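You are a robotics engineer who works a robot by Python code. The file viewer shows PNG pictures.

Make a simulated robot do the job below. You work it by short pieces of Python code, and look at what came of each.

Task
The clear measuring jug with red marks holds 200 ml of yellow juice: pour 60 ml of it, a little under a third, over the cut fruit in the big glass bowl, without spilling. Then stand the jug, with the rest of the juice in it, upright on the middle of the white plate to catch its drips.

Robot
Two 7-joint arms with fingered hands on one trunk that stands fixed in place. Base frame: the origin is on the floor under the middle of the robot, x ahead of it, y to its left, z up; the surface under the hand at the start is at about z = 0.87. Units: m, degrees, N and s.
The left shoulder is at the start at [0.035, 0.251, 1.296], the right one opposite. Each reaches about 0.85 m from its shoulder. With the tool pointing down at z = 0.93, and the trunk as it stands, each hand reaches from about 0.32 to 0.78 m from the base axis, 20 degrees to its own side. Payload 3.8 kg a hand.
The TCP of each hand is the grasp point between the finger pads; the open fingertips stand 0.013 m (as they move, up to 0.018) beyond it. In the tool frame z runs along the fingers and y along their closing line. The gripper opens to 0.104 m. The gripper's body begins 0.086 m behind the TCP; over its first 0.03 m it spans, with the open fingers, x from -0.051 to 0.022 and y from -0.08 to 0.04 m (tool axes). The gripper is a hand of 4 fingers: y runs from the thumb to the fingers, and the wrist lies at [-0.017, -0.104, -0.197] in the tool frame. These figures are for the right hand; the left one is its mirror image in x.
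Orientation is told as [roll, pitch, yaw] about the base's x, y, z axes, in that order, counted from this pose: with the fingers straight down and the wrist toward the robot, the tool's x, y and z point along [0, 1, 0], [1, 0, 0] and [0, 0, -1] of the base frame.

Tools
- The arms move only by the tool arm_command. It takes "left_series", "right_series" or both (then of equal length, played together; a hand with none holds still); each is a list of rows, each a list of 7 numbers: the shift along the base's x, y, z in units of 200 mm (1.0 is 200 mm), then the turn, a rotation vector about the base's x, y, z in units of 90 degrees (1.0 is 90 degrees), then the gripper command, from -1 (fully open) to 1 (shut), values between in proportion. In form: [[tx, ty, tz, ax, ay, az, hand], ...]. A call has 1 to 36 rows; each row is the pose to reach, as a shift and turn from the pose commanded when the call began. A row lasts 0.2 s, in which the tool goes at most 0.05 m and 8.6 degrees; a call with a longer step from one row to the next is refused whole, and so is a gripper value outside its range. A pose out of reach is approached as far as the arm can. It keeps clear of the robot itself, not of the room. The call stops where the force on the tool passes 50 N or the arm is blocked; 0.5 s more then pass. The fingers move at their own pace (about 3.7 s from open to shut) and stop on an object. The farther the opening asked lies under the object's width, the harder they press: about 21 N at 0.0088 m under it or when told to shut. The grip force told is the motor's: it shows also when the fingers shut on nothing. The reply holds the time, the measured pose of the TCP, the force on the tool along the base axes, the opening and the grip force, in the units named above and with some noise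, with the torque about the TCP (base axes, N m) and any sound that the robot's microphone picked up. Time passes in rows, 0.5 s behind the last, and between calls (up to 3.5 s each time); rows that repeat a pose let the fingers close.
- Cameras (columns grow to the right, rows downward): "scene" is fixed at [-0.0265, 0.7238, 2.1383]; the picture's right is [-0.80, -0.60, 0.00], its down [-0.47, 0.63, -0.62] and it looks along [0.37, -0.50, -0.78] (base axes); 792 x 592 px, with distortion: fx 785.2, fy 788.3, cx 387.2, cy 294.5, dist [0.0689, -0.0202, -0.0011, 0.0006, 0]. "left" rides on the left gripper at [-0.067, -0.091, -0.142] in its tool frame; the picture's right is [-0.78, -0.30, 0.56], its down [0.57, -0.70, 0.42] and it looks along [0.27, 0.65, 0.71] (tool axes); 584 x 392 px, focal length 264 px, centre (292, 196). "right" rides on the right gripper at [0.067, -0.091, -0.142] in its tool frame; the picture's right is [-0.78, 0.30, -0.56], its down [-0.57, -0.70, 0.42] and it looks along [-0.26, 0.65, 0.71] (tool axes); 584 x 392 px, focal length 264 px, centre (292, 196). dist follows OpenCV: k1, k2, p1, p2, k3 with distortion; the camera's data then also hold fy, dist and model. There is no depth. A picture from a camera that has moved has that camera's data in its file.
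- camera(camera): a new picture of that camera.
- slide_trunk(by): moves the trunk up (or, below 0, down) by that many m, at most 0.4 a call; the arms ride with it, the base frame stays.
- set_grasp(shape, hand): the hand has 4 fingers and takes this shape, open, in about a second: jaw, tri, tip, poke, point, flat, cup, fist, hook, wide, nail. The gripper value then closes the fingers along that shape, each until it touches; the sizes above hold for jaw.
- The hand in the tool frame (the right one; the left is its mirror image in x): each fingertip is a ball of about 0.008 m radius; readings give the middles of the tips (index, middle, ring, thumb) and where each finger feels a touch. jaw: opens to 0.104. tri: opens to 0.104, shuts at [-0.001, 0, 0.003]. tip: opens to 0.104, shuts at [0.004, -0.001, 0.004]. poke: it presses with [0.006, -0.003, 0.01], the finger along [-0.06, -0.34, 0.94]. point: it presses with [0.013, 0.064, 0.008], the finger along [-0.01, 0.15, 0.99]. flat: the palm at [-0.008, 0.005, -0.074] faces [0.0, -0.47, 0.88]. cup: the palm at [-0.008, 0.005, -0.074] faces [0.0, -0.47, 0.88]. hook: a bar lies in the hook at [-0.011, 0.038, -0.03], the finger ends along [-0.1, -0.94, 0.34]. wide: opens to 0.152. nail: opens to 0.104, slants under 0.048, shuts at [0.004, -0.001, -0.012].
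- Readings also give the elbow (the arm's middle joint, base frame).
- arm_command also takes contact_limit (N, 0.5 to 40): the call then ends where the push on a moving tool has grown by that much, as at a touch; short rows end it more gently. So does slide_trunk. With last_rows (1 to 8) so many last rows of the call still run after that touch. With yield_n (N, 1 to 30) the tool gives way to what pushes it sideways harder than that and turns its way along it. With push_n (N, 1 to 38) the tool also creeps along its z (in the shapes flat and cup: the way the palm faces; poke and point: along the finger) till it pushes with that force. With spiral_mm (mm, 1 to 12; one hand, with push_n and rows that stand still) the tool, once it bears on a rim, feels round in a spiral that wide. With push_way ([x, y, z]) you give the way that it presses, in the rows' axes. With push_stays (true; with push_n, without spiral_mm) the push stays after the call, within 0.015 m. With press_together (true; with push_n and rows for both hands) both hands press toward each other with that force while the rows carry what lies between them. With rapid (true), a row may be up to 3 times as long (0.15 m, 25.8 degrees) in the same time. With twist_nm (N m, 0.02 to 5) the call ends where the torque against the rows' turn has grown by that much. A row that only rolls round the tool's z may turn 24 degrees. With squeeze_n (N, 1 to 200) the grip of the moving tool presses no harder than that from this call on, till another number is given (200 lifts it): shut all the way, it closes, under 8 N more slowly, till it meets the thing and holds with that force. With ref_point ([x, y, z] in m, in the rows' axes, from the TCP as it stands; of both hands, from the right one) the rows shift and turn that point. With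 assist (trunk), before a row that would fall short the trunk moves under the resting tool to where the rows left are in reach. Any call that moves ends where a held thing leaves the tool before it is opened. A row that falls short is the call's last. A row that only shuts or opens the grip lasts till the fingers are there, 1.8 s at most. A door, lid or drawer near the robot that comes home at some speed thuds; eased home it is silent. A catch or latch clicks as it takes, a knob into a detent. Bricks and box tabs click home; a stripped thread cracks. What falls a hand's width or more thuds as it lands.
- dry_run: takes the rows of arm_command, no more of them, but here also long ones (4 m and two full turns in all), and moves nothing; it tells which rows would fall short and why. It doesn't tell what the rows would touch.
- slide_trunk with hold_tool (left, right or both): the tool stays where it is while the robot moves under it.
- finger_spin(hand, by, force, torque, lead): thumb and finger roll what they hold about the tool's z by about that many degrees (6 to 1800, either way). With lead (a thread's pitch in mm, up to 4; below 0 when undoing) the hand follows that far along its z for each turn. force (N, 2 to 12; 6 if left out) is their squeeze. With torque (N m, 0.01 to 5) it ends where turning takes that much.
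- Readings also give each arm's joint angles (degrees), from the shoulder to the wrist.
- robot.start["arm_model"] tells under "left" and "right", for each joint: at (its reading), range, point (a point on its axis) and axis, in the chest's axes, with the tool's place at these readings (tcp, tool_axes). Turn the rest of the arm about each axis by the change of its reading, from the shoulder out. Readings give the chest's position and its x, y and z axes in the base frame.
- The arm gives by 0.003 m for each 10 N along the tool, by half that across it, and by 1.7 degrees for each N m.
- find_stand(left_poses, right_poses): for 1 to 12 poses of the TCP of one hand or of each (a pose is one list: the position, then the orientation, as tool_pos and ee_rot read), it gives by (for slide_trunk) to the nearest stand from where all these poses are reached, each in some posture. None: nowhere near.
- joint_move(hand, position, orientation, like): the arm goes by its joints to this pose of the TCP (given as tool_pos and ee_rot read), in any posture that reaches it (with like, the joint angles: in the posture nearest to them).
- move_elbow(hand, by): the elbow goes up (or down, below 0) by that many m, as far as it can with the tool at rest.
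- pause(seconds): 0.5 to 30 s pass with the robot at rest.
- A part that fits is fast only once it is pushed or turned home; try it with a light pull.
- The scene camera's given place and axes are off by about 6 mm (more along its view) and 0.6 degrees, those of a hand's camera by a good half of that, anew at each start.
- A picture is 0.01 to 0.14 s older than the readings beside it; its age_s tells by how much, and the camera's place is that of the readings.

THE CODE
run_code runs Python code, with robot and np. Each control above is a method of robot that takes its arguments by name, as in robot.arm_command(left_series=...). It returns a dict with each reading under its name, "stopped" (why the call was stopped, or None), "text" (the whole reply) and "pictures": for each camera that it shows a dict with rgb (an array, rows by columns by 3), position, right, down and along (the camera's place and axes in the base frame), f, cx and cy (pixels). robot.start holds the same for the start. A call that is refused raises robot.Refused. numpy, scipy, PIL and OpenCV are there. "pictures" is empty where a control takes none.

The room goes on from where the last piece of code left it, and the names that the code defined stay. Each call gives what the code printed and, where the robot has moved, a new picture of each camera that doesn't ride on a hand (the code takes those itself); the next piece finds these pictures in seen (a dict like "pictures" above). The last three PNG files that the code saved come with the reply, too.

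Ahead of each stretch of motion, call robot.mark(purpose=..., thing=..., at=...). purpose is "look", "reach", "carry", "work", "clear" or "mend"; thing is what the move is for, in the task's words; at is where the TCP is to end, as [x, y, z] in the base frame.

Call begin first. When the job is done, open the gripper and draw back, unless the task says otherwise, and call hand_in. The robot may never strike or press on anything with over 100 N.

Request:
begin()

```text
The code runs in /workdir/runs/start0.
time: 0.0
left_tool_pos: [0.5868, 0.1813, 1.3106]
left_ee_rot: [0.0, 0.1, 0.0]
left_contact_force: [0.1, 0.0, 0.2]
left_ft_torque: [0.0, 0.01, 0.0]
left_width: 0.1037
left_finger_force: 0.0
left_shape: jaw
left_fingertips: [[-0.0115, 0.059, 0.0028], [0.0116, 0.0607, 0.0042], [0.0352, 0.0596, -0.0005], [0.0001, -0.0603, 0.0009]]
left_joint angles: [84.1, 17.7, -32.2, 86.3, 38.2, -115.7, 32.8]
left_elbow: [0.3484, 0.3322, 1.2749]
right_tool_pos: [0.5637, -0.1982, 1.2612]
right_ee_rot: [0.0, 0.1, 0.0]
right_contact_force: [-0.1, -0.6, -0.5]
right_ft_torque: [-0.01, 0.02, -0.01]
right_width: 0.1037
right_finger_force: 0.1
right_shape: jaw
right_fingertips: [[0.0117, 0.0593, 0.0033], [-0.011, 0.0604, 0.0037], [-0.0349, 0.0584, 0.0003], [0.0004, -0.0601, 0.0007]]
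right_joint angles: [80.6, 29.8, -41.5, 98.3, 49.5, -109.6, 42.8]
right_elbow: [0.3226, -0.395, 1.2606]
trunk travel left (down, up): [-0.446, 0.31]
chest position: [0.0206, -0.0004, 1.2944]
chest axes: [[0.999, -0.0002, -0.0449], [0.0002, 1.0, 0.0002], [0.0449, -0.0002, 0.999]]
at 0 s; pictures: scene
```

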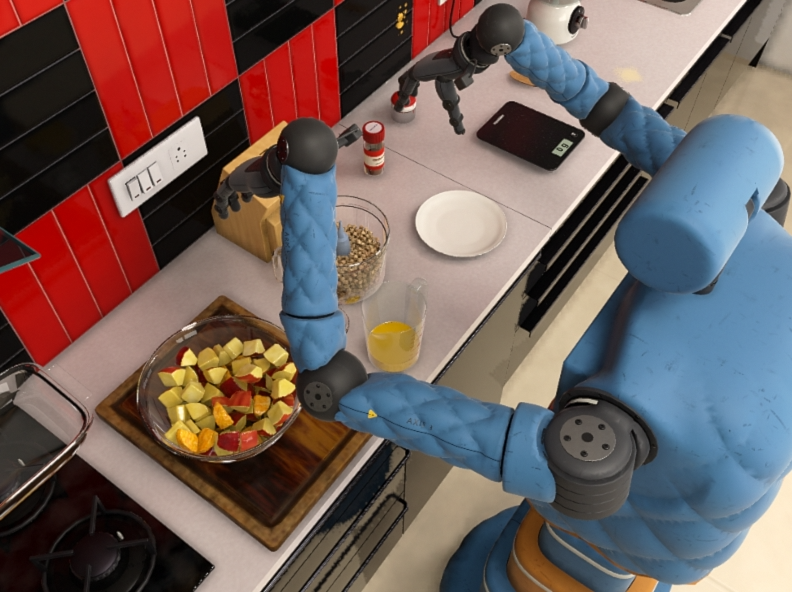

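```python
from PIL import Image
import cv2, json
print(robot.start.keys())
print(robot.start['arm_model'])
P={}
for c in ['scene','left','right']:
    r=robot.camera(camera=c)
    p=r['pictures'][c]
    P[c]=p
    print(c,{k:v for k,v in p.items() if k!='rgb'})
def save(p,name,box=None,s=1):
    im=Image.fromarray(np.array(p['rgb'] if isinstance(p,dict) else p).astype(np.uint8))
    if box: im=im.crop(box)
    if s!=1: im=im.resize((int(im.width*s),int(im.height*s)),Image.BICUBIC)
    im.save(name)
save(P['left'],'l.png',s=2);save(P['right'],'r.png',s=2)
save(P['scene'],'s.png',(320,240,480,400),6)
```

```text
dict_keys(['stopped', 'text', 'time', 'left_tool_pos', 'left_ee_rot', 'left_contact_force', 'left_ft_torque', 'left_width', 'left_finger_force', 'left_shape', 'left_fingertips', 'left_joint angles', 'left_elbow', 'right_tool_pos', 'right_ee_rot', 'right_contact_force', 'right_ft_torque', 'right_width', 'right_finger_force', 'right_shape', 'right_fingertips', 'right_joint angles', 'right_elbow', 'trunk travel left (down, up)', 'chest position', 'chest axes', 'pictures', 'arm_model'])
{'left': {'at': [84.11, 17.69, -32.23, 86.3, 38.22, -115.73, 32.77], 'range': [[-66.0, 170.0], [-23.0, 147.0], [-147.0, 147.0], [2.0, 144.0], [-164.0, 164.0], [-115.0, 115.0], [-172.0, 172.0]], 'point': [[0.0151, 0.1818, 0.0007], [0.0151, 0.2509, 0.0007], [0.1068, 0.2803, -0.0084], [0.328, 0.3338, -0.0053], [0.3847, 0.2973, 0.0682], [0.4465, 0.1987, 0.2337], [0.4817, 0.1987, 0.1914]], 'axis': [[0.0, -1.0, 0.0002], [0.099, 0.0002, 0.9951], [-0.948, -0.3038, 0.0944], [0.2029, -0.806, -0.556], [-0.3057, 0.4873, -0.818], [-0.4161, -0.8411, -0.3456], [-0.6388, -0.0001, 0.7694]], 'slides': [False, False, False, False, False, False, False], 'tcp': [0.5601, 0.1819, 0.0423], 'tool_axes': [[-0.0005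, 1.0, -0.0002], [0.9989, 0.0005, 0.0471], [0.0471, -0.0002, -0.9989]]}, 'right': {'at': [80.59, 29.8, -41.49, 98.33, 49.49, -109.65, 42.84], 'range': [[-66.0, 170.0], [-23.0, 147.0], [-147.0, 147.0], [2.0, 144.0], [-164.0, 164.0], [-115.0, 115.0], [-172.0, 172.0]], 'point': [[0.0151, -0.1814, 0.0008], [0.0151, -0.2504, 0.0008], [0.098, -0.2985, -0.0126], [0.3045, -0.3937, -0.0236], [0.3615, -0.3447, 0.0419], [0.4255, -0.215, 0.1835], [0.4606, -0.215, 0.1412]], 'axis': [[0.0, -1.0, 0.0002], [-0.1599, -0.0002, -0.9871], [0.8566, -0.497, -0.1386], [-0.2616, -0.6499, 0.7136], [0.3159, 0.6409, 0.6996], [0.5234, -0.7327, 0.4349], [0.6391, 0.0, -0.7691]], 'slides': [False, False, False, False, False, False, False], 'tcp': [0.5391, -0.1982, -0.0079], 'tool_axes': [[-0.0006, 1.0, -0.0005], [0.9989, 0.0006, 0.0475], [0.0475, -0.0005, -0.9989]]}}
scene {'position': array([-0.0265,  0.7238,  2.1383]), 'right': array([-0.8022, -0.597 ,  0.    ]), 'down': array([-0.4664,  0.6267, -0.6243]), 'along': array([ 0.3727, -0.5009, -0.7812]), 'f': 785.2, 'cx': 387.2, 'cy': 294.5, 'fy': 788.3, 'dist': array([ 0.0689, -0.0202, -0.0011,  0.0006,  0.    ]), 'model': 'radial', 'age_s': 0.041}
left {'position': array([0.4963, 0.1132, 1.4532]), 'right': array([-0.2946, -0.7768, -0.5565]), 'down': array([-0.7033,  0.5705, -0.4241]), 'along': array([ 0.6471,  0.2664, -0.7144]), 'f': 264.5, 'cx': 292.0, 'cy': 196.0, 'age_s': 0.03}
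right {'position': array([ 0.4708, -0.1319,  1.4021]), 'right': array([ 0.2973, -0.7748,  0.558 ]), 'down': array([-0.7012, -0.5738, -0.4231]), 'along': array([ 0.648 , -0.2655, -0.7139]), 'f': 264.5, 'cx': 292.0, 'cy': 196.0, 'age_s': 0.022}
at 0 s; pictures: l.png, r.png, s.png
```

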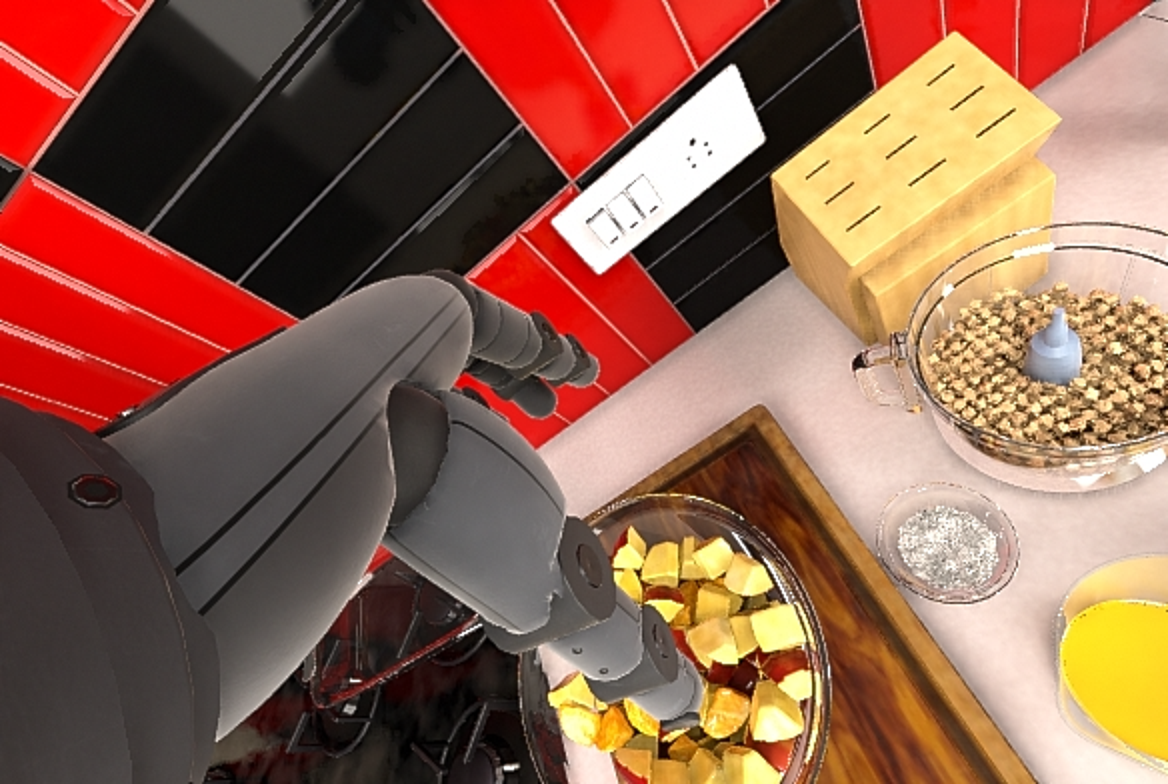

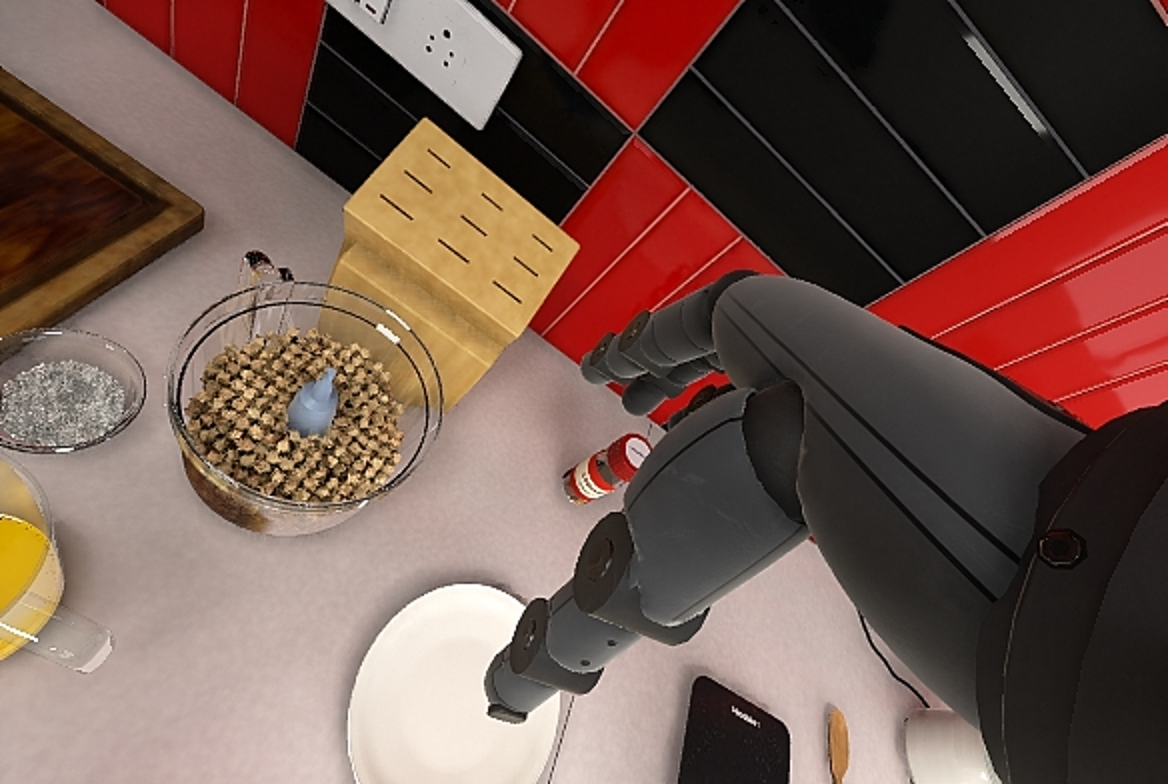

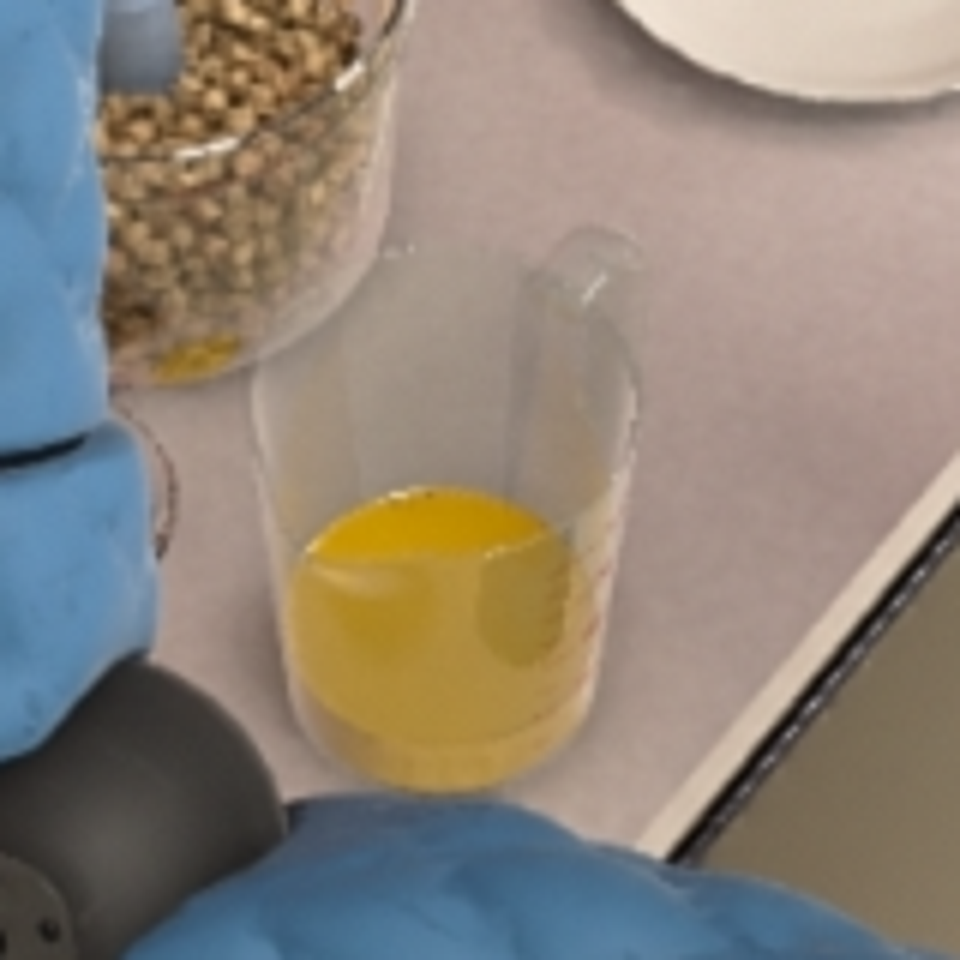

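```python
def Kd(p):
    K=np.array([[p['f'],0,p['cx']],[0,p.get('fy',p['f']),p['cy']],[0,0,1.]])
    d=np.array(p.get('dist',np.zeros(5)),float)
    return K,d
def ray(p,u,v):
    K,d=Kd(p)
    x=cv2.undistortPoints(np.array([[[u,v]]],float),K,d)[0,0]
    r=x[0]*np.array(p['right'])+x[1]*np.array(p['down'])+np.array(p['along'])
    return np.array(p['position']),r/np.linalg.norm(r)
def onz(p,u,v,z):
    o,r=ray(p,u,v); return o+r*(z-o[2])/r[2]
def proj(p,X):
    X=np.atleast_2d(np.array(X,float))-np.array(p['position'])
    R=np.array([p['right'],p['down'],p['along']])
    K,d=Kd(p)
    uv,_=cv2.projectPoints(X@R.T,np.zeros(3),np.zeros(3),K,d)
    return uv[:,0]
def tri(obs):
    A=np.zeros((3,3));b=np.zeros(3)
    for p,u,v in obs:
        o,r=ray(p,u,v);M=np.eye(3)-np.outer(r,r);A+=M;b+=M@o
    X=np.linalg.solve(A,b)
    return X,[np.round(proj(p,X)[0]-[u,v],1) for p,u,v in obs]
def avg(c,n=8):
    ps=[robot.camera(camera=c)['pictures'][c] for i in range(n)]
    p=dict(ps[-1]);p['rgb']=np.mean([q['rgb'].astype(float) for q in ps],0)
    return p
A0={c:avg(c) for c in ['scene','left','right']}
print(np.abs(A0['scene']['rgb']-P['scene']['rgb']).mean())
np.set_printoptions(precision=4,suppress=True)
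S,L,R=A0['scene'],A0['left'],A0['right']
print('board corner',tri([(S,222,296),(L,760/2,405/2),(R,203/2,208/2)]))
print('blade tip',tri([(S,341,226),(L,1060/2,311/2),(R,331/2,369/2)]))
print('knife block',tri([(L,955/2,32/2),(R,579/2,245/2)]),tri([(L,773/2,176/2),(R,425/2,118/2)]))
print('jug base',onz(S,393,352,.87))
print('plate',onz(S,461,223,.885),onz(S,461,223,.87))
print('bowl',onz(S,222,388,.97))
print('edge',onz(S,440,375,.87),onz(S,552,229,.87))
print('handle',tri([(S,320+595/6,240+240/6),(R,102/2,650/2)]))
save(S,'s.png',(80,160,540,560),3)
save(L,'l.png',(484,252,584,392),7);save(R,'r.png',(0,212,100,352),7)
```

```text
0.6453105271464646
board corner (array([0.8288, 0.1276, 0.8916]), [array([1.9, 1.3]), array([-1.3, -1.2]), array([ 0.2, -0.2])])
blade tip (array([ 0.683 , -0.0806,  1.0182]), [array([ 0.9, -1. ]), array([-3. ,  0.5]), array([-0.3,  1. ])])
knife block (array([ 0.9045, -0.1828,  1.0911]), [array([-0.1, -0.2]), array([-0.1,  0.1])]) (array([ 0.9047, -0.0071,  1.0895]), [array([-0.2, -0.4]), array([-0.3,  0.3])])
jug base [0.484  0.0187 0.87  ]
plate [ 0.5609 -0.3375  0.885 ] [ 0.568  -0.3502  0.87  ]
bowl [0.6372 0.3117 0.97  ]
edge [0.3806 0.0077 0.87  ] [ 0.397  -0.4541  0.87  ]
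handle (array([ 0.4877, -0.0817,  0.9876]), [array([4. , 0.6]), array([ 2.1, -7.6])])
at 0 s; pictures: s.png, l.png, r.png
```

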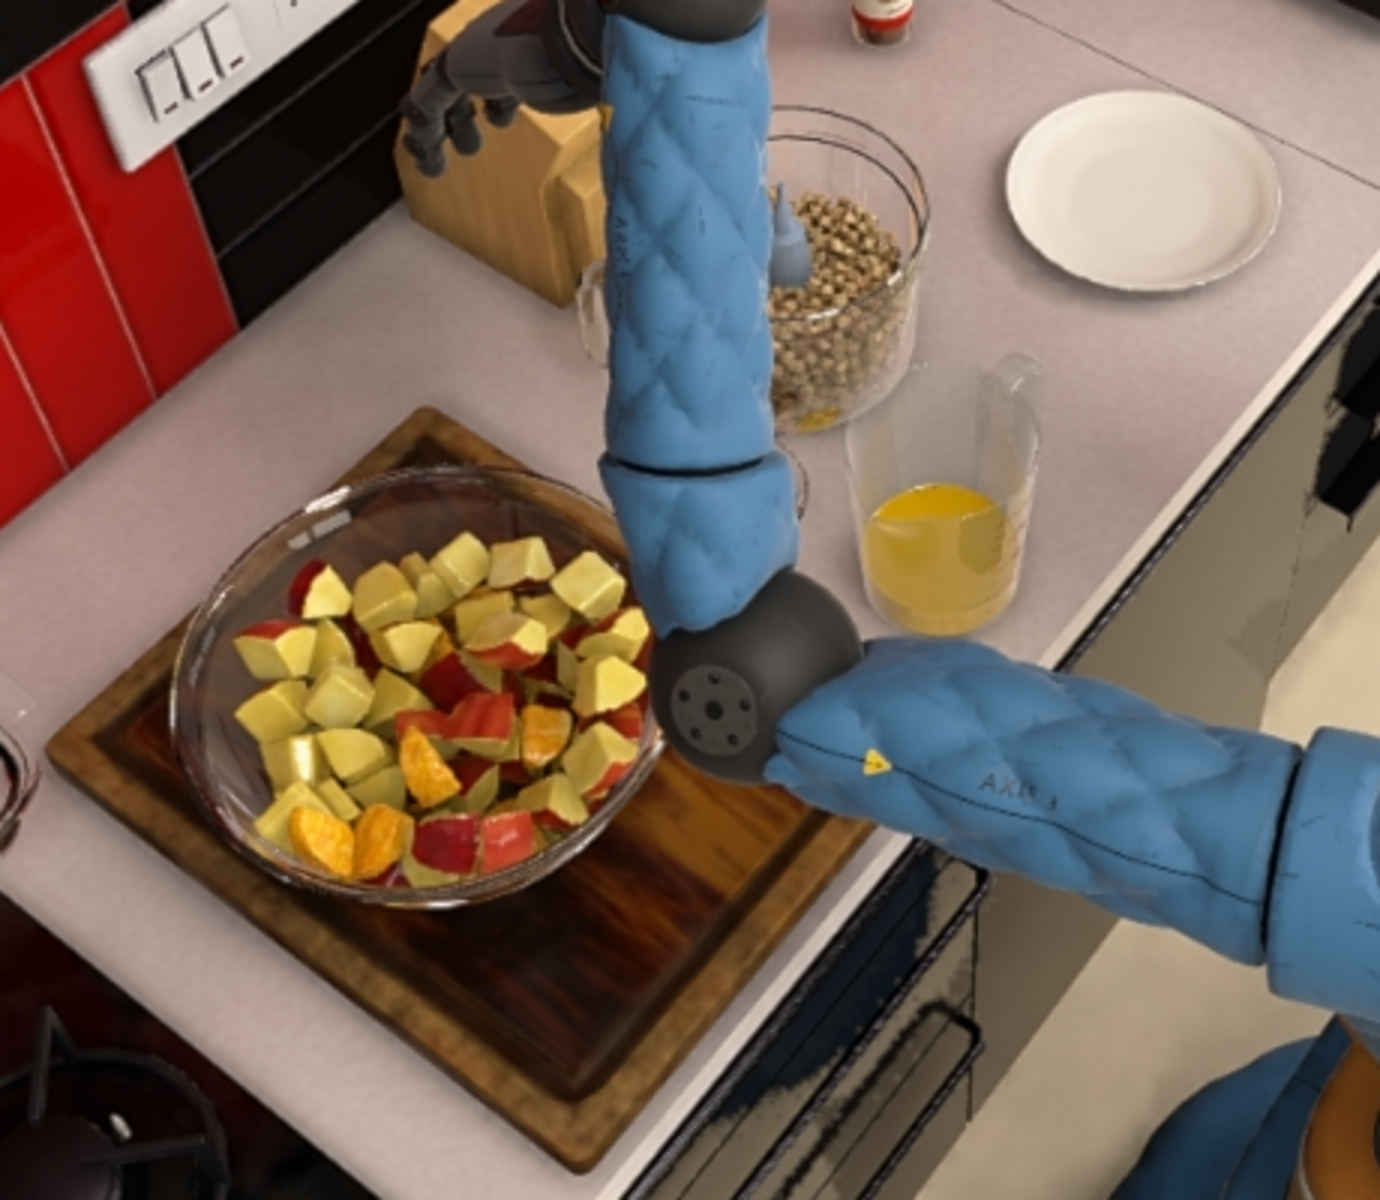

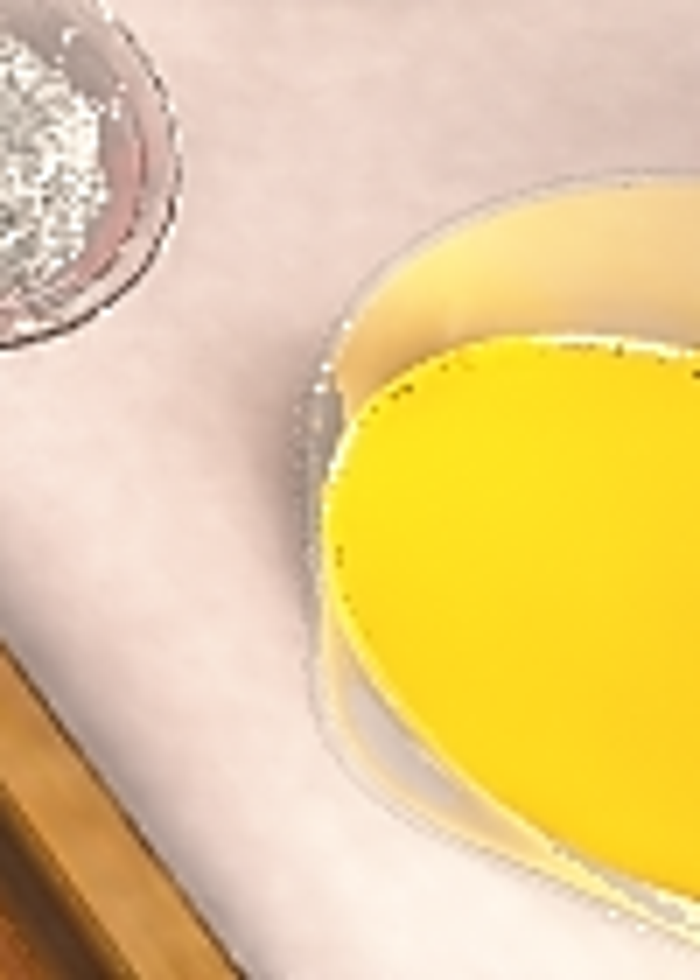

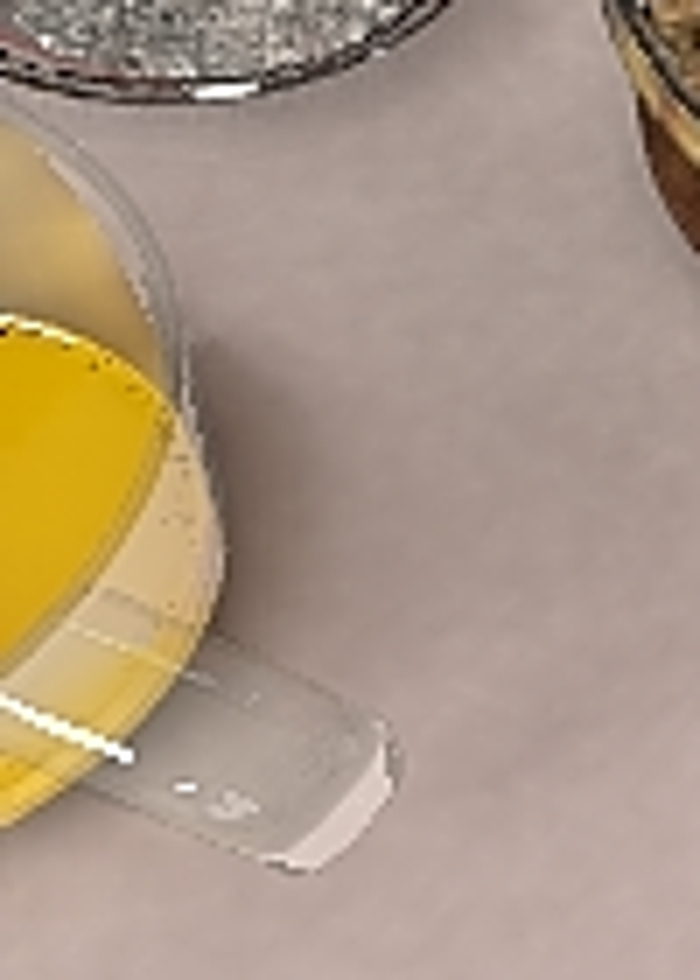

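```python
def rect(p,z,x0,x1,y0,y1,res=0.00025,grid=True):
    xs=np.arange(x1,x0,-res);ys=np.arange(y1,y0,-res)
    XX,YY=np.meshgrid(xs,ys,indexing='ij')
    pts=np.stack([XX.ravel(),YY.ravel(),np.full(XX.size,z)],1)-p['position']
    c=pts@np.array([p['right'],p['down'],p['along']]).T
    x=c[:,0]/c[:,2];y=c[:,1]/c[:,2];K,d=Kd(p);r2=x*x+y*y
    k=1+d[0]*r2+d[1]*r2*r2
    xd=x*k+2*d[2]*x*y+d[3]*(r2+2*x*x);yd=y*k+d[2]*(r2+2*y*y)+2*d[3]*x*y
    u=(K[0,0]*xd+K[0,2]-.5).reshape(XX.shape).astype(np.float32);v=(K[1,1]*yd+K[1,2]-.5).reshape(XX.shape).astype(np.float32)
    im=np.clip(cv2.remap(np.array(p['rgb'],np.float32),u,v,cv2.INTER_CUBIC),0,255).astype(np.uint8)
    if grid:
        for x in np.arange(np.ceil(x0/.02)*.02,x1,.02):
            for y in np.arange(np.ceil(y0/.02)*.02,y1,.02):
                cv2.circle(im,(int((y1-y)/res),int((x1-x)/res)),1,(0,0,255),-1)
            cv2.putText(im,'%.2f'%x,(0,int((x1-x)/res)+4),0,.4,(0,0,255))
        for y in np.arange(np.ceil(y0/.02)*.02,y1,.02):
            cv2.putText(im,'%.2f'%y,(int((y1-y)/res)-15,10),0,.4,(0,0,255))
    return im
S=avg('scene',16)
def enh(p,box,s,lo=None,hi=None):
    a=np.array(p['rgb'],np.float32)[box[1]:box[3],box[0]:box[2]]
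    a=cv2.resize(a,None,fx=s,fy=s,interpolation=cv2.INTER_CUBIC)
    if lo is not None: a=(a-np.array(lo))/(np.array(hi)-np.array(lo))*255
    return np.clip(a,0,255).astype(np.uint8)
save(enh(S,(350,265,440,380),10,(120,105,90),(195,180,165)),'s.png')
save(np.hstack([rect(p,1.0,.39,.57,-.11,.1,.0004) for p in (S,L,R)]),'l.png')
```

```text
at 0 s; pictures: s.png, l.png
```

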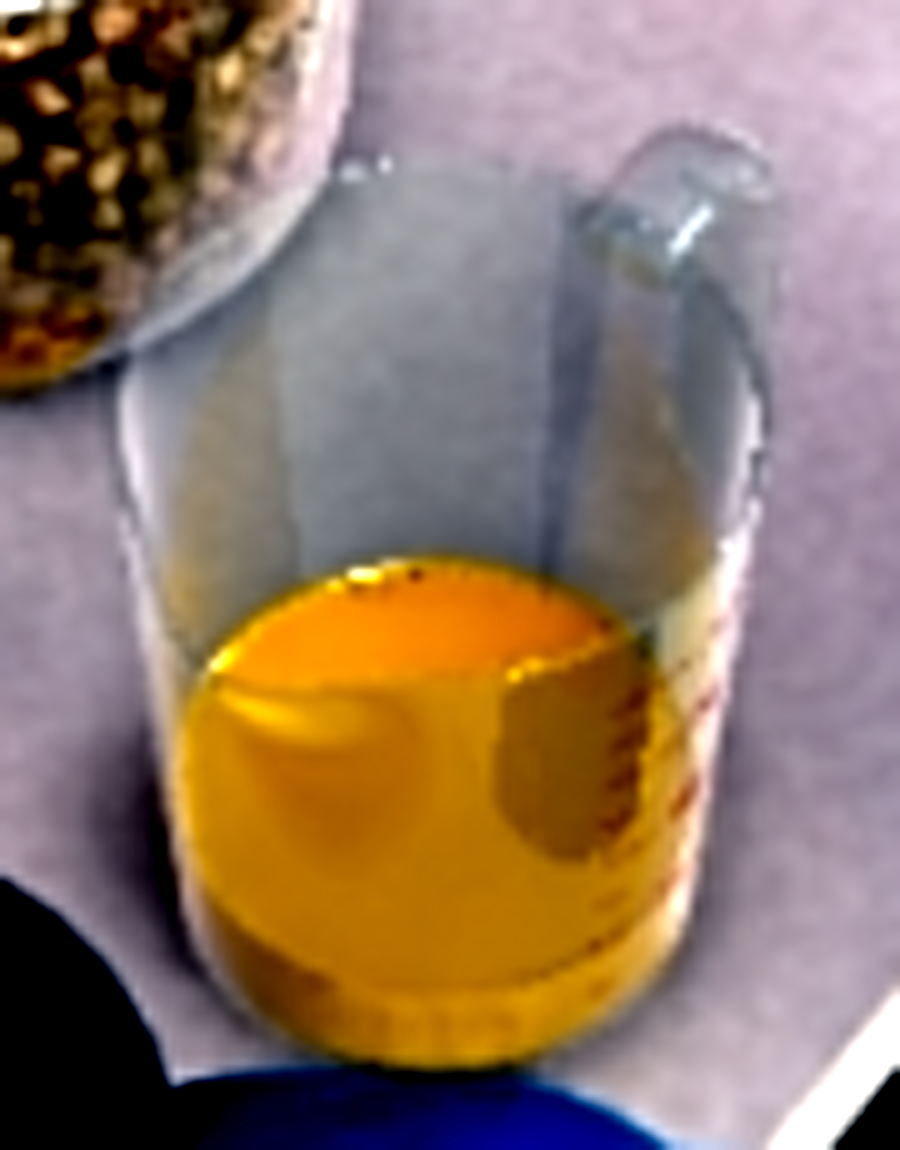

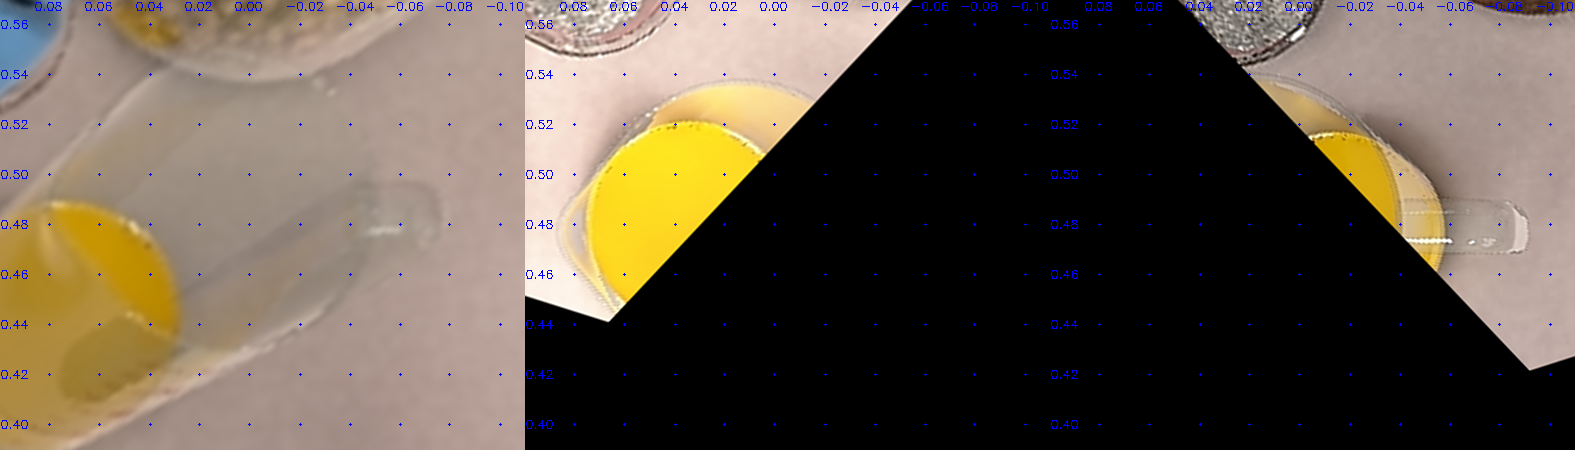

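```python
save(S,'s.png',(0,0,480,400),3)
save(L,'l.png',(244,0,584,392),3.5)
save(R,'r.png',(0,0,400,392),3.5)
```

```text
at 0 s; pictures: s.png, l.png, r.png
```

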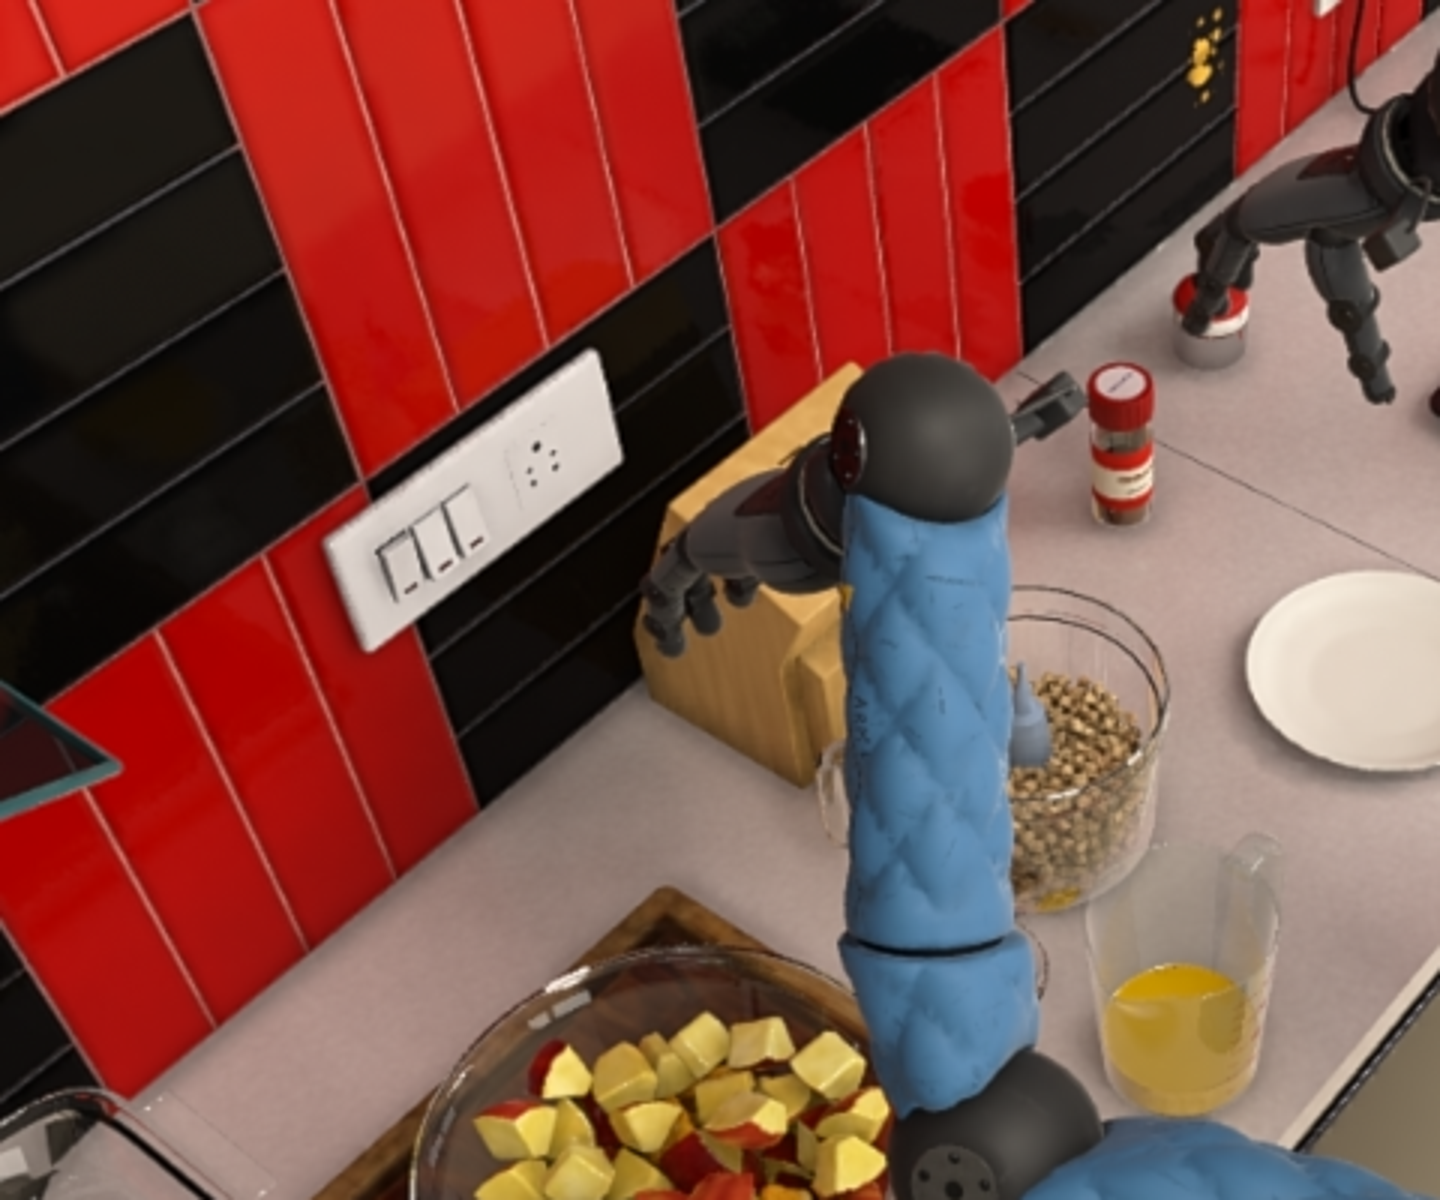

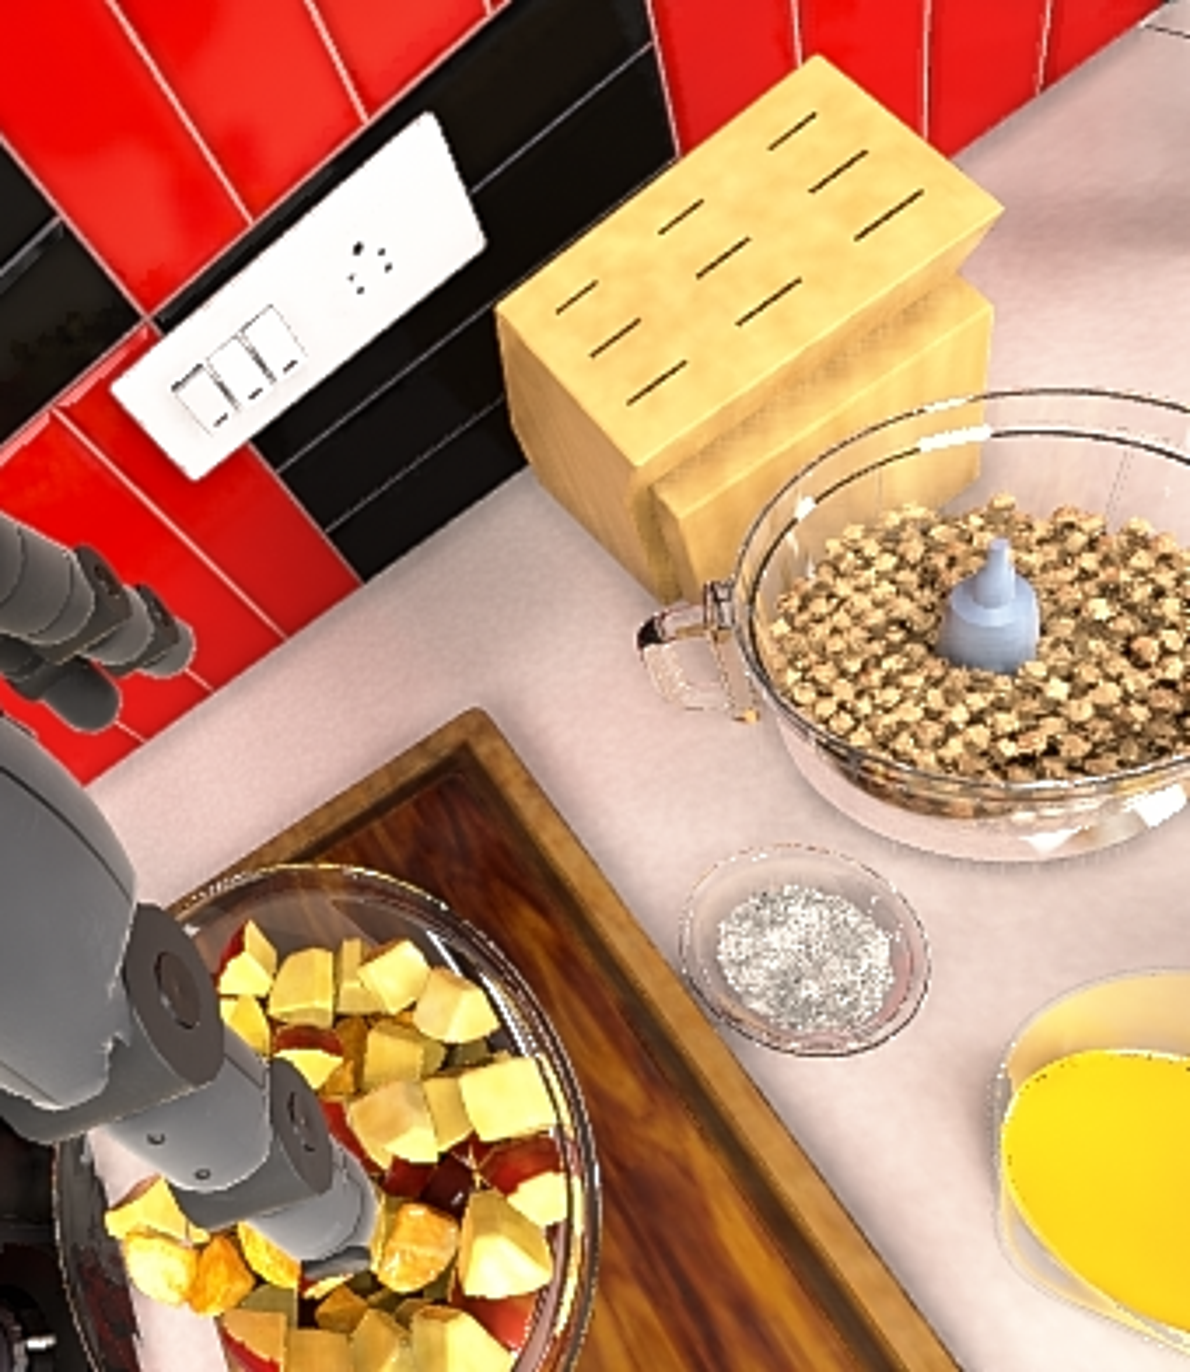

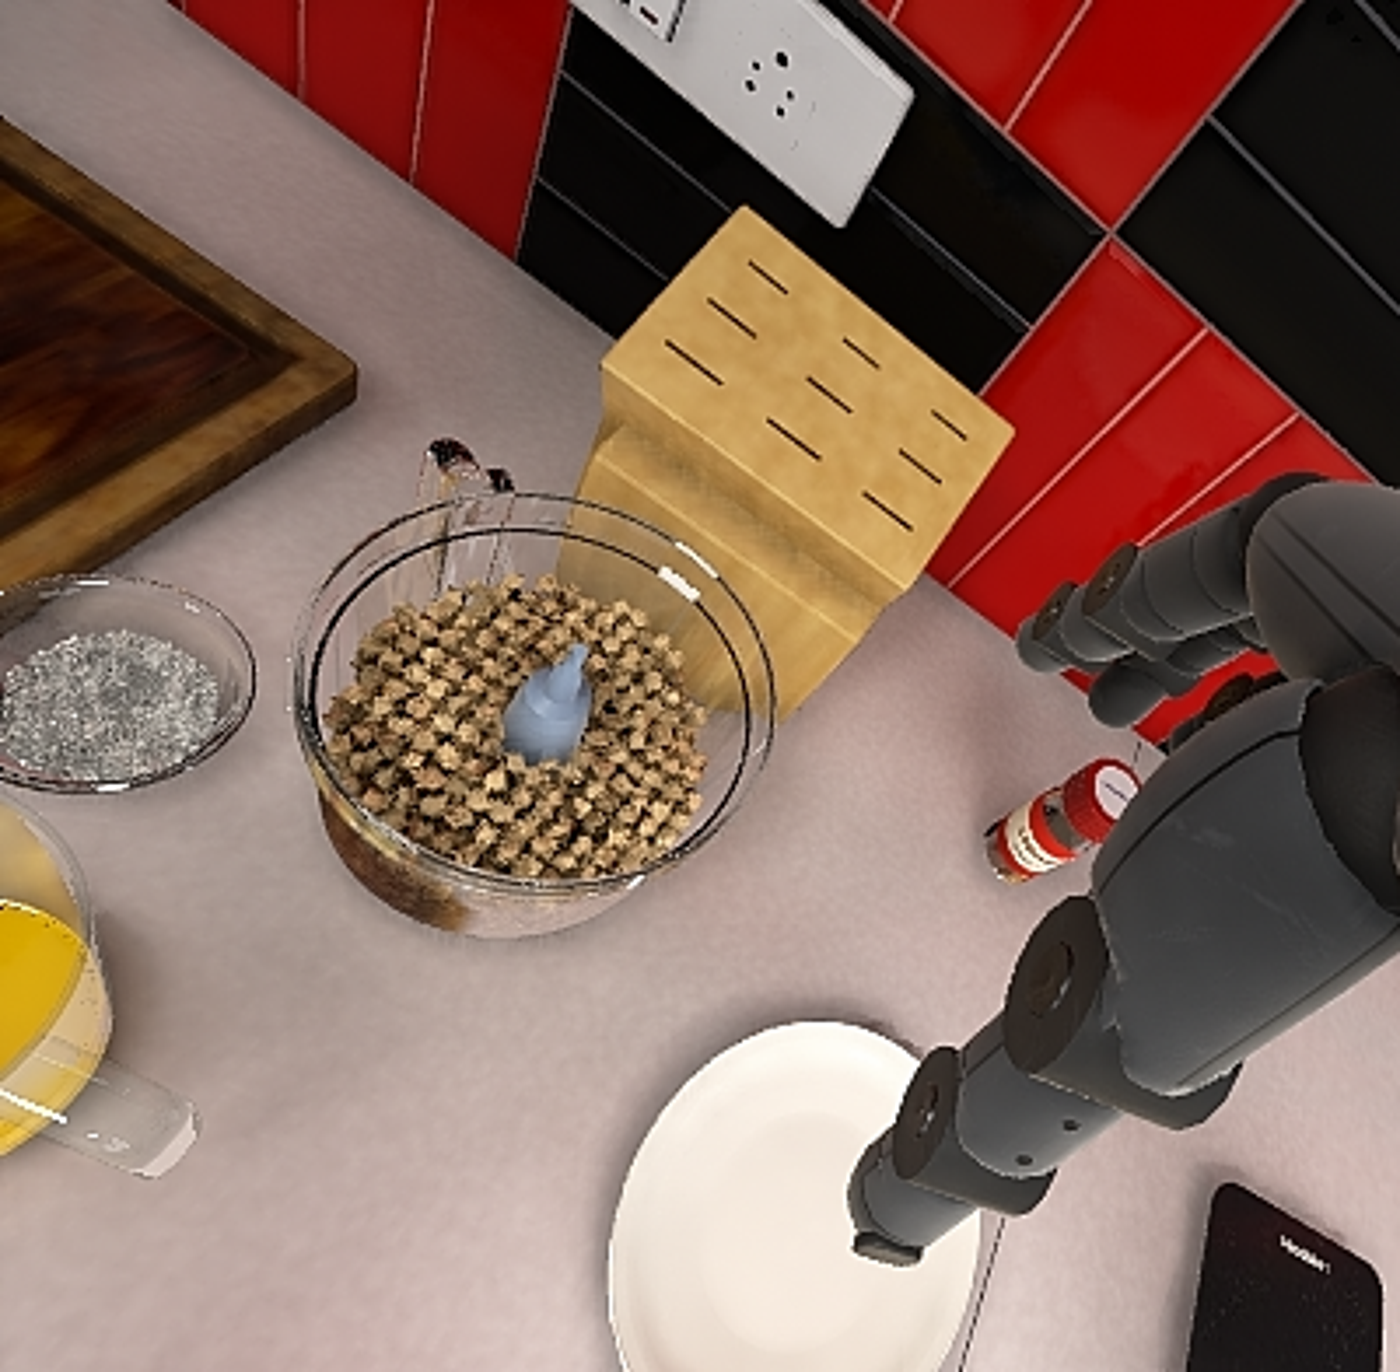

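```python
from scipy.optimize import least_squares
from scipy.spatial.transform import Rotation as Rot
s_=lambda u,v:('S',u/3,v/3); l_=lambda u,v:('L',244+u/3.5,v/3.5); r_=lambda u,v:('R',u/3.5,v/3.5)
F=[ ([s_(537,446),l_(358,247),r_(782,59)],None),
 ([s_(476,543),l_(290,367),r_(648,16)],None),
 ([s_(480,809),l_(362,582),r_(514,259)],'c'),
 ([s_(396,876),l_(287,638),r_(413,183)],'c'),
 ([s_(309,950),l_(215,692),r_(302,98)],'c'),
 ([s_(716,231),r_(1111,235)],None),
 ([s_(634,287),r_(1007,131)],None),
 ([s_(548,347),l_(367,123),r_(890,22)],None),
 ([s_(793,179),r_(1207,329)],None),
 ([s_(866,124),r_(1297,414)],None),
 ([s_(363,482),l_(149,318)],None),
 ([s_(851,361),l_(817,54),r_(1015,430)],None),
 ([l_(497,306),r_(745,205)],None),
 ([l_(1003,209),r_(908,588)],None),
 ([l_(637,467),r_(601,366)],None),
 ([s_(666,885),l_(479,708),r_(356,366)],None),
 ([s_(1022,665),l_(1000,543),r_(580,648)],None),
 ([s_(1119,382),r_(1116,791)],None),
 ([s_(828,1032),l_(533,1056)],None),
 ([s_(866,1064),l_(556,1122)],None),
 ([s_(706,1011),l_(409,939)],None),
]
def corr(p,d):
    q=dict(p);M=np.array([p['right'],p['down'],p['along']]).T
    U,_,Vt=np.linalg.svd(M);M=U@Vt
    q['position']=np.array(p['position'])+M@d[:3]
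    M2=M@Rot.from_rotvec(d[3:6]).as_matrix()
    q['right'],q['down'],q['along']=M2.T
    return q
R0=np.array([[0,1,0],[1,0,0],[0,0,-1.]]).T
def Rtool(e): return Rot.from_euler('xyz',e,degrees=True).as_matrix()@R0
def Eul(Rm): return Rot.from_matrix(Rm@R0.T).as_euler('xyz',degrees=True)
st=robot.start
tipsR=np.array(st['right_tool_pos'])+np.array(st['right_fingertips'])@Rtool(st['right_ee_rot']).T
tipsL=np.array(st['left_tool_pos'])+np.array(st['left_fingertips'])@Rtool(st['left_ee_rot']).T
print(proj(S,tipsR)*3,proj(S,tipsL)*3,proj(R,tipsR)*3.5)
C={'S':S,'L':L,'R':R}
X0=np.array([tri([(C[c],u,v) for c,u,v in f[0]])[0] for f in F])
def res(x):
    cs={k:corr(C[k],x[6*i:6*i+6]) for i,k in enumerate('SLR')}
    X=x[19:].reshape(-1,3);r=[]
    for f,Xi in zip(F,X):
        for c,u,v in f[0]: r+=list((proj(cs[c],Xi)[0]-[u,v])/.5)
        if f[1]: r.append((Xi[2]-x[18])/.001)
    r.append((x[18]-.87)/.004)
    r+=list((proj(cs['S'],tipsR[3])[0]-[1378/3,388/3])/1.)
    r+=list(x[0:3]/.005)+list(x[3:6]/.007)
    for i in (6,12): r+=list(x[i:i+3]/.0025)+list(x[i+3:i+6]/.004)
    return np.array(r)
o=least_squares(res,np.r_[np.zeros(18),.87,X0.ravel()])
print(o.cost,o.x[:18].reshape(3,6),o.x[18],o.x[19:].reshape(-1,3))
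D={'scene':o.x[:6],'left':o.x[6:12],'right':o.x[12:18]}
Sc,Lc,Rc=corr(S,D['scene']),corr(L,D['left']),corr(R,D['right'])
def fitcirc(obs,x0,z=None):
    def rs(x):
        zz=x[2] if z is None else z
        return [np.linalg.norm(onz(p,u,v,zz)[:2]-x[:2])-x[3] for p,u,v in obs]
    o=least_squares(rs,x0);return o.x,np.std(o.fun)
sj=lambda u,v:(Sc,350+u/10,265+v/10); lj=lambda u,v:(Lc,484+u/7,252+v/7); rj=lambda u,v:(Rc,u/7,212+v/7)
sb=lambda u,v:(Sc,80+u/3,160+v/3); lb=lambda u,v:(Lc,244+u/3.5,v/3.5); rb=lambda u,v:(Rc,u/3.5,v/3.5)
print('rim',fitcirc([sj(440,152),sj(340,168),sj(118,410),sj(768,420),sj(750,330),sj(560,178),sj(600,645),lj(680,172),lj(500,205),lj(400,265),lj(345,325),rj(0,95),rj(100,175),rj(175,300),rj(190,400)],[.48,.01,1,.055]))
print('juice',fitcirc([sj(430,555),sj(280,602),sj(182,770),sj(690,770),sj(430,992),sj(600,610),sj(250,925),sj(620,930),lj(560,338),lj(690,355),lj(400,385),lj(325,520),lj(400,715),lj(550,845),lj(690,900),rj(0,318),rj(100,350),rj(170,410)],[.48,.01,.9,.05]))
print('bowl',fitcirc([sb(170,710),sb(215,580),sb(330,492),sb(460,464),sb(590,497),sb(665,750),sb(580,852),sb(430,908),sb(280,880),sb(200,802),lb(310,864),lb(450,908),lb(560,1050),lb(603,1220),lb(580,1360),lb(55,1200),lb(90,1350),lb(200,895)],[.63,.31,1,.13]))
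print('plate',fitcirc([sb(1005,187),sb(1140,90),sb(1281,195),sb(1150,291),sb(1050,115),sb(1240,122),sb(1050,262),sb(1245,260),rb(820,1020),rb(700,1075),rb(630,1180),rb(609,1280),rb(620,1370),rb(900,1045),rb(980,1260),rb(960,1370)],[.56,-.34,.89,.09]))
print('proc',fitcirc([rb(520,492),rb(294,690),rb(775,710),rb(560,893),rb(700,555),rb(370,540),lb(1060,390),lb(850,440),lb(735,590),lb(1180,402),sb(930,210),sb(800,105),sb(880,130)],[.68,-.08,1.02,.09]))
print('small',fitcirc([rb(100,575),rb(256,680),rb(100,795),rb(210,760),rb(200,598),lb(800,845),lb(680,940),lb(930,965),lb(820,1055),lb(720,1015)],[.6,.05,.92,.05]))
print('base',fitcirc([sj(430,1072),sj(190,920),sj(685,930),sj(280,1030),sj(590,1030)],[.48,.01,.87,.05],z=o.x[18]))
```

```text
[[1199.9552  328.6239]
 [1221.0888  308.6172]
 [1247.4658  284.5437]
 [1381.4115  394.5538]] [[742.8749 596.7281]
 [708.6041 623.8669]
 [675.1225 645.707 ]
 [910.4841 713.8066]] [[1052.1109  624.6039]
 [1124.5489  678.0777]
 [1204.6382  734.2267]
 [ 901.8208 1180.6667]]
13.37551603172679 [[ 0.0004 -0.0009  0.0027 -0.0031  0.0023 -0.0019]
 [-0.0016 -0.0005  0.0006  0.0019 -0.0017  0.0015]
 [ 0.0003 -0.0003 -0.0007  0.0021  0.0002 -0.0018]] 0.8675110652407485 [[ 0.9839  0.028   1.123 ]
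 [ 0.9774  0.0957  1.0935]
 [ 0.9956  0.1443  0.8677]
 [ 0.9962  0.2197  0.8673]
 [ 0.9951  0.2967  0.8673]
 [ 0.9981 -0.162   1.1684]
 [ 0.998  -0.0853  1.1705]
 [ 0.9981 -0.0086  1.1702]
 [ 0.9982 -0.2377  1.1665]
 [ 0.9991 -0.3141  1.1666]
 [ 0.9979  0.1441  1.1682]
 [ 0.909  -0.1838  1.0903]
 [ 0.9078 -0.0058  1.0906]
 [ 0.8033 -0.1842  1.0451]
 [ 0.8033 -0.0058  1.0421]
 [ 0.8272  0.127   0.8921]
 [ 0.6826 -0.0809  1.0217]
 [ 0.8228 -0.3711  0.9909]
 [ 0.6055  0.1953  0.9879]
 [ 0.5764  0.1998  0.9873]
 [ 0.6839  0.2227  0.9759]]
rim (array([0.4798, 0.0159, 1.0108, 0.0591]), np.float64(0.0005714632169996813))
juice (array([0.4784, 0.0184, 0.9013, 0.05  ]), np.float64(0.0008248649685758549))
bowl (array([0.6119, 0.3181, 1.0105, 0.1424]), np.float64(0.001726323161173316))
plate (array([ 0.555 , -0.3384,  0.8839,  0.1012]), np.float64(0.0024705706955026117))
proc (array([ 0.6812, -0.0819,  0.9978,  0.0963]), np.float64(0.0010400930037573204))
small (array([0.6126, 0.0686, 0.902 , 0.0511]), np.float64(0.000673502708229933))
base (array([0.4806, 0.0141, 1.8648, 0.0511]), np.float64(0.0003317550066624638))
at 0 s; pictures: none, as the robot has not moved
```

```python
from scipy.spatial.transform import Slerp
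def Rside(a):
    a=np.radians(a);z=np.array([np.cos(a),np.sin(a),0]);x=np.array([0,0,1.]);return np.array([x,np.cross(z,x),z]).T
def Rz(a): return Rot.from_euler('z',a,degrees=True).as_matrix()
def Rx(a): return Rot.from_euler('x',a,degrees=True).as_matrix()
def Ry(a): return Rot.from_euler('y',a,degrees=True).as_matrix()
cmd={h:(np.array(st[h+'_tool_pos']),Rtool([0,0,0])) for h in ('left','right')}
def row(h,p,Rm,g):
    p0,Rq=cmd[h]
    return [float(v) for v in list((np.array(p)-p0)/.2)+list(Rot.from_matrix(Rm@Rq.T).as_rotvec()/(np.pi/2))+[g]]
J=np.array([.480,.016,.8675])
for a in (15,25,35):
    Rg=Rside(a);pg=J+[0,0,.085]
    poses=[(pg+[-.06,-.03,.12],Rg),(pg+[-.065,-.01,0],Rg),(pg,Rg),(pg+[0,0,.18],Rg)]
    for psi in (20,):
        Q=Rz(psi)@Rx(-77);lip=np.array([.60,.29,1.05]);l=np.array([0,.07,.058])
        poses+=[(lip-Q@l,Q@Rg)]
    poses+=[(pg+[0,0,.18],Rg),(np.array([.555,-.338,.96]),Rg)]
    r=robot.dry_run(right_series=[row('right',p,Rm,-1) for p,Rm in poses])
    print(a,r['text'])
    print(robot.find_stand(right_poses=[[float(v) for v in list(p)+list(Eul(Rm))] for p,Rm in poses])['text'])
print(r.keys())
```

```text
15 right hand would fall short: row 1, 2, 3, 4, 7 (row 1: the arm would meet the robot's body; short by 0.053 m and 20.0 degrees; another posture of the arm reaches the last pose; with assist the robot looks for a place from which the rows are in reach)
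right fingertips at the last pose, as now bent (base frame): [[0.571, -0.394, 0.973], [0.572, -0.395, 0.95], [0.568, -0.395, 0.926], [0.538, -0.28, 0.961]]
by: None
25 right hand would fall short: row 1, 2, 3 (row 1: the arm would meet the robot's body; short by 0.041 m and 15.0 degrees; another posture of the arm reaches the last pose; with assist the robot looks for a place from which the rows are in reach)
right fingertips at the last pose, as now bent (base frame): [[0.581, -0.39, 0.973], [0.582, -0.391, 0.95], [0.578, -0.392, 0.926], [0.529, -0.283, 0.961]]
by: None
35 right hand would fall short: row 1, 2, 3 (row 1: the arm would meet the robot's body; short by 0.014 m and 5.0 degrees; another posture of the arm reaches the last pose; with assist the robot looks for a place from which the rows are in reach)
right fingertips at the last pose, as now bent (base frame): [[0.589, -0.385, 0.973], [0.591, -0.385, 0.95], [0.587, -0.387, 0.926], [0.519, -0.289, 0.961]]
by: None
dict_keys(['stopped', 'text', 'right hand would fall short', 'right fingertips at the last pose, as now bent (base frame)', 'pictures'])
at 0 s; pictures: scene
```

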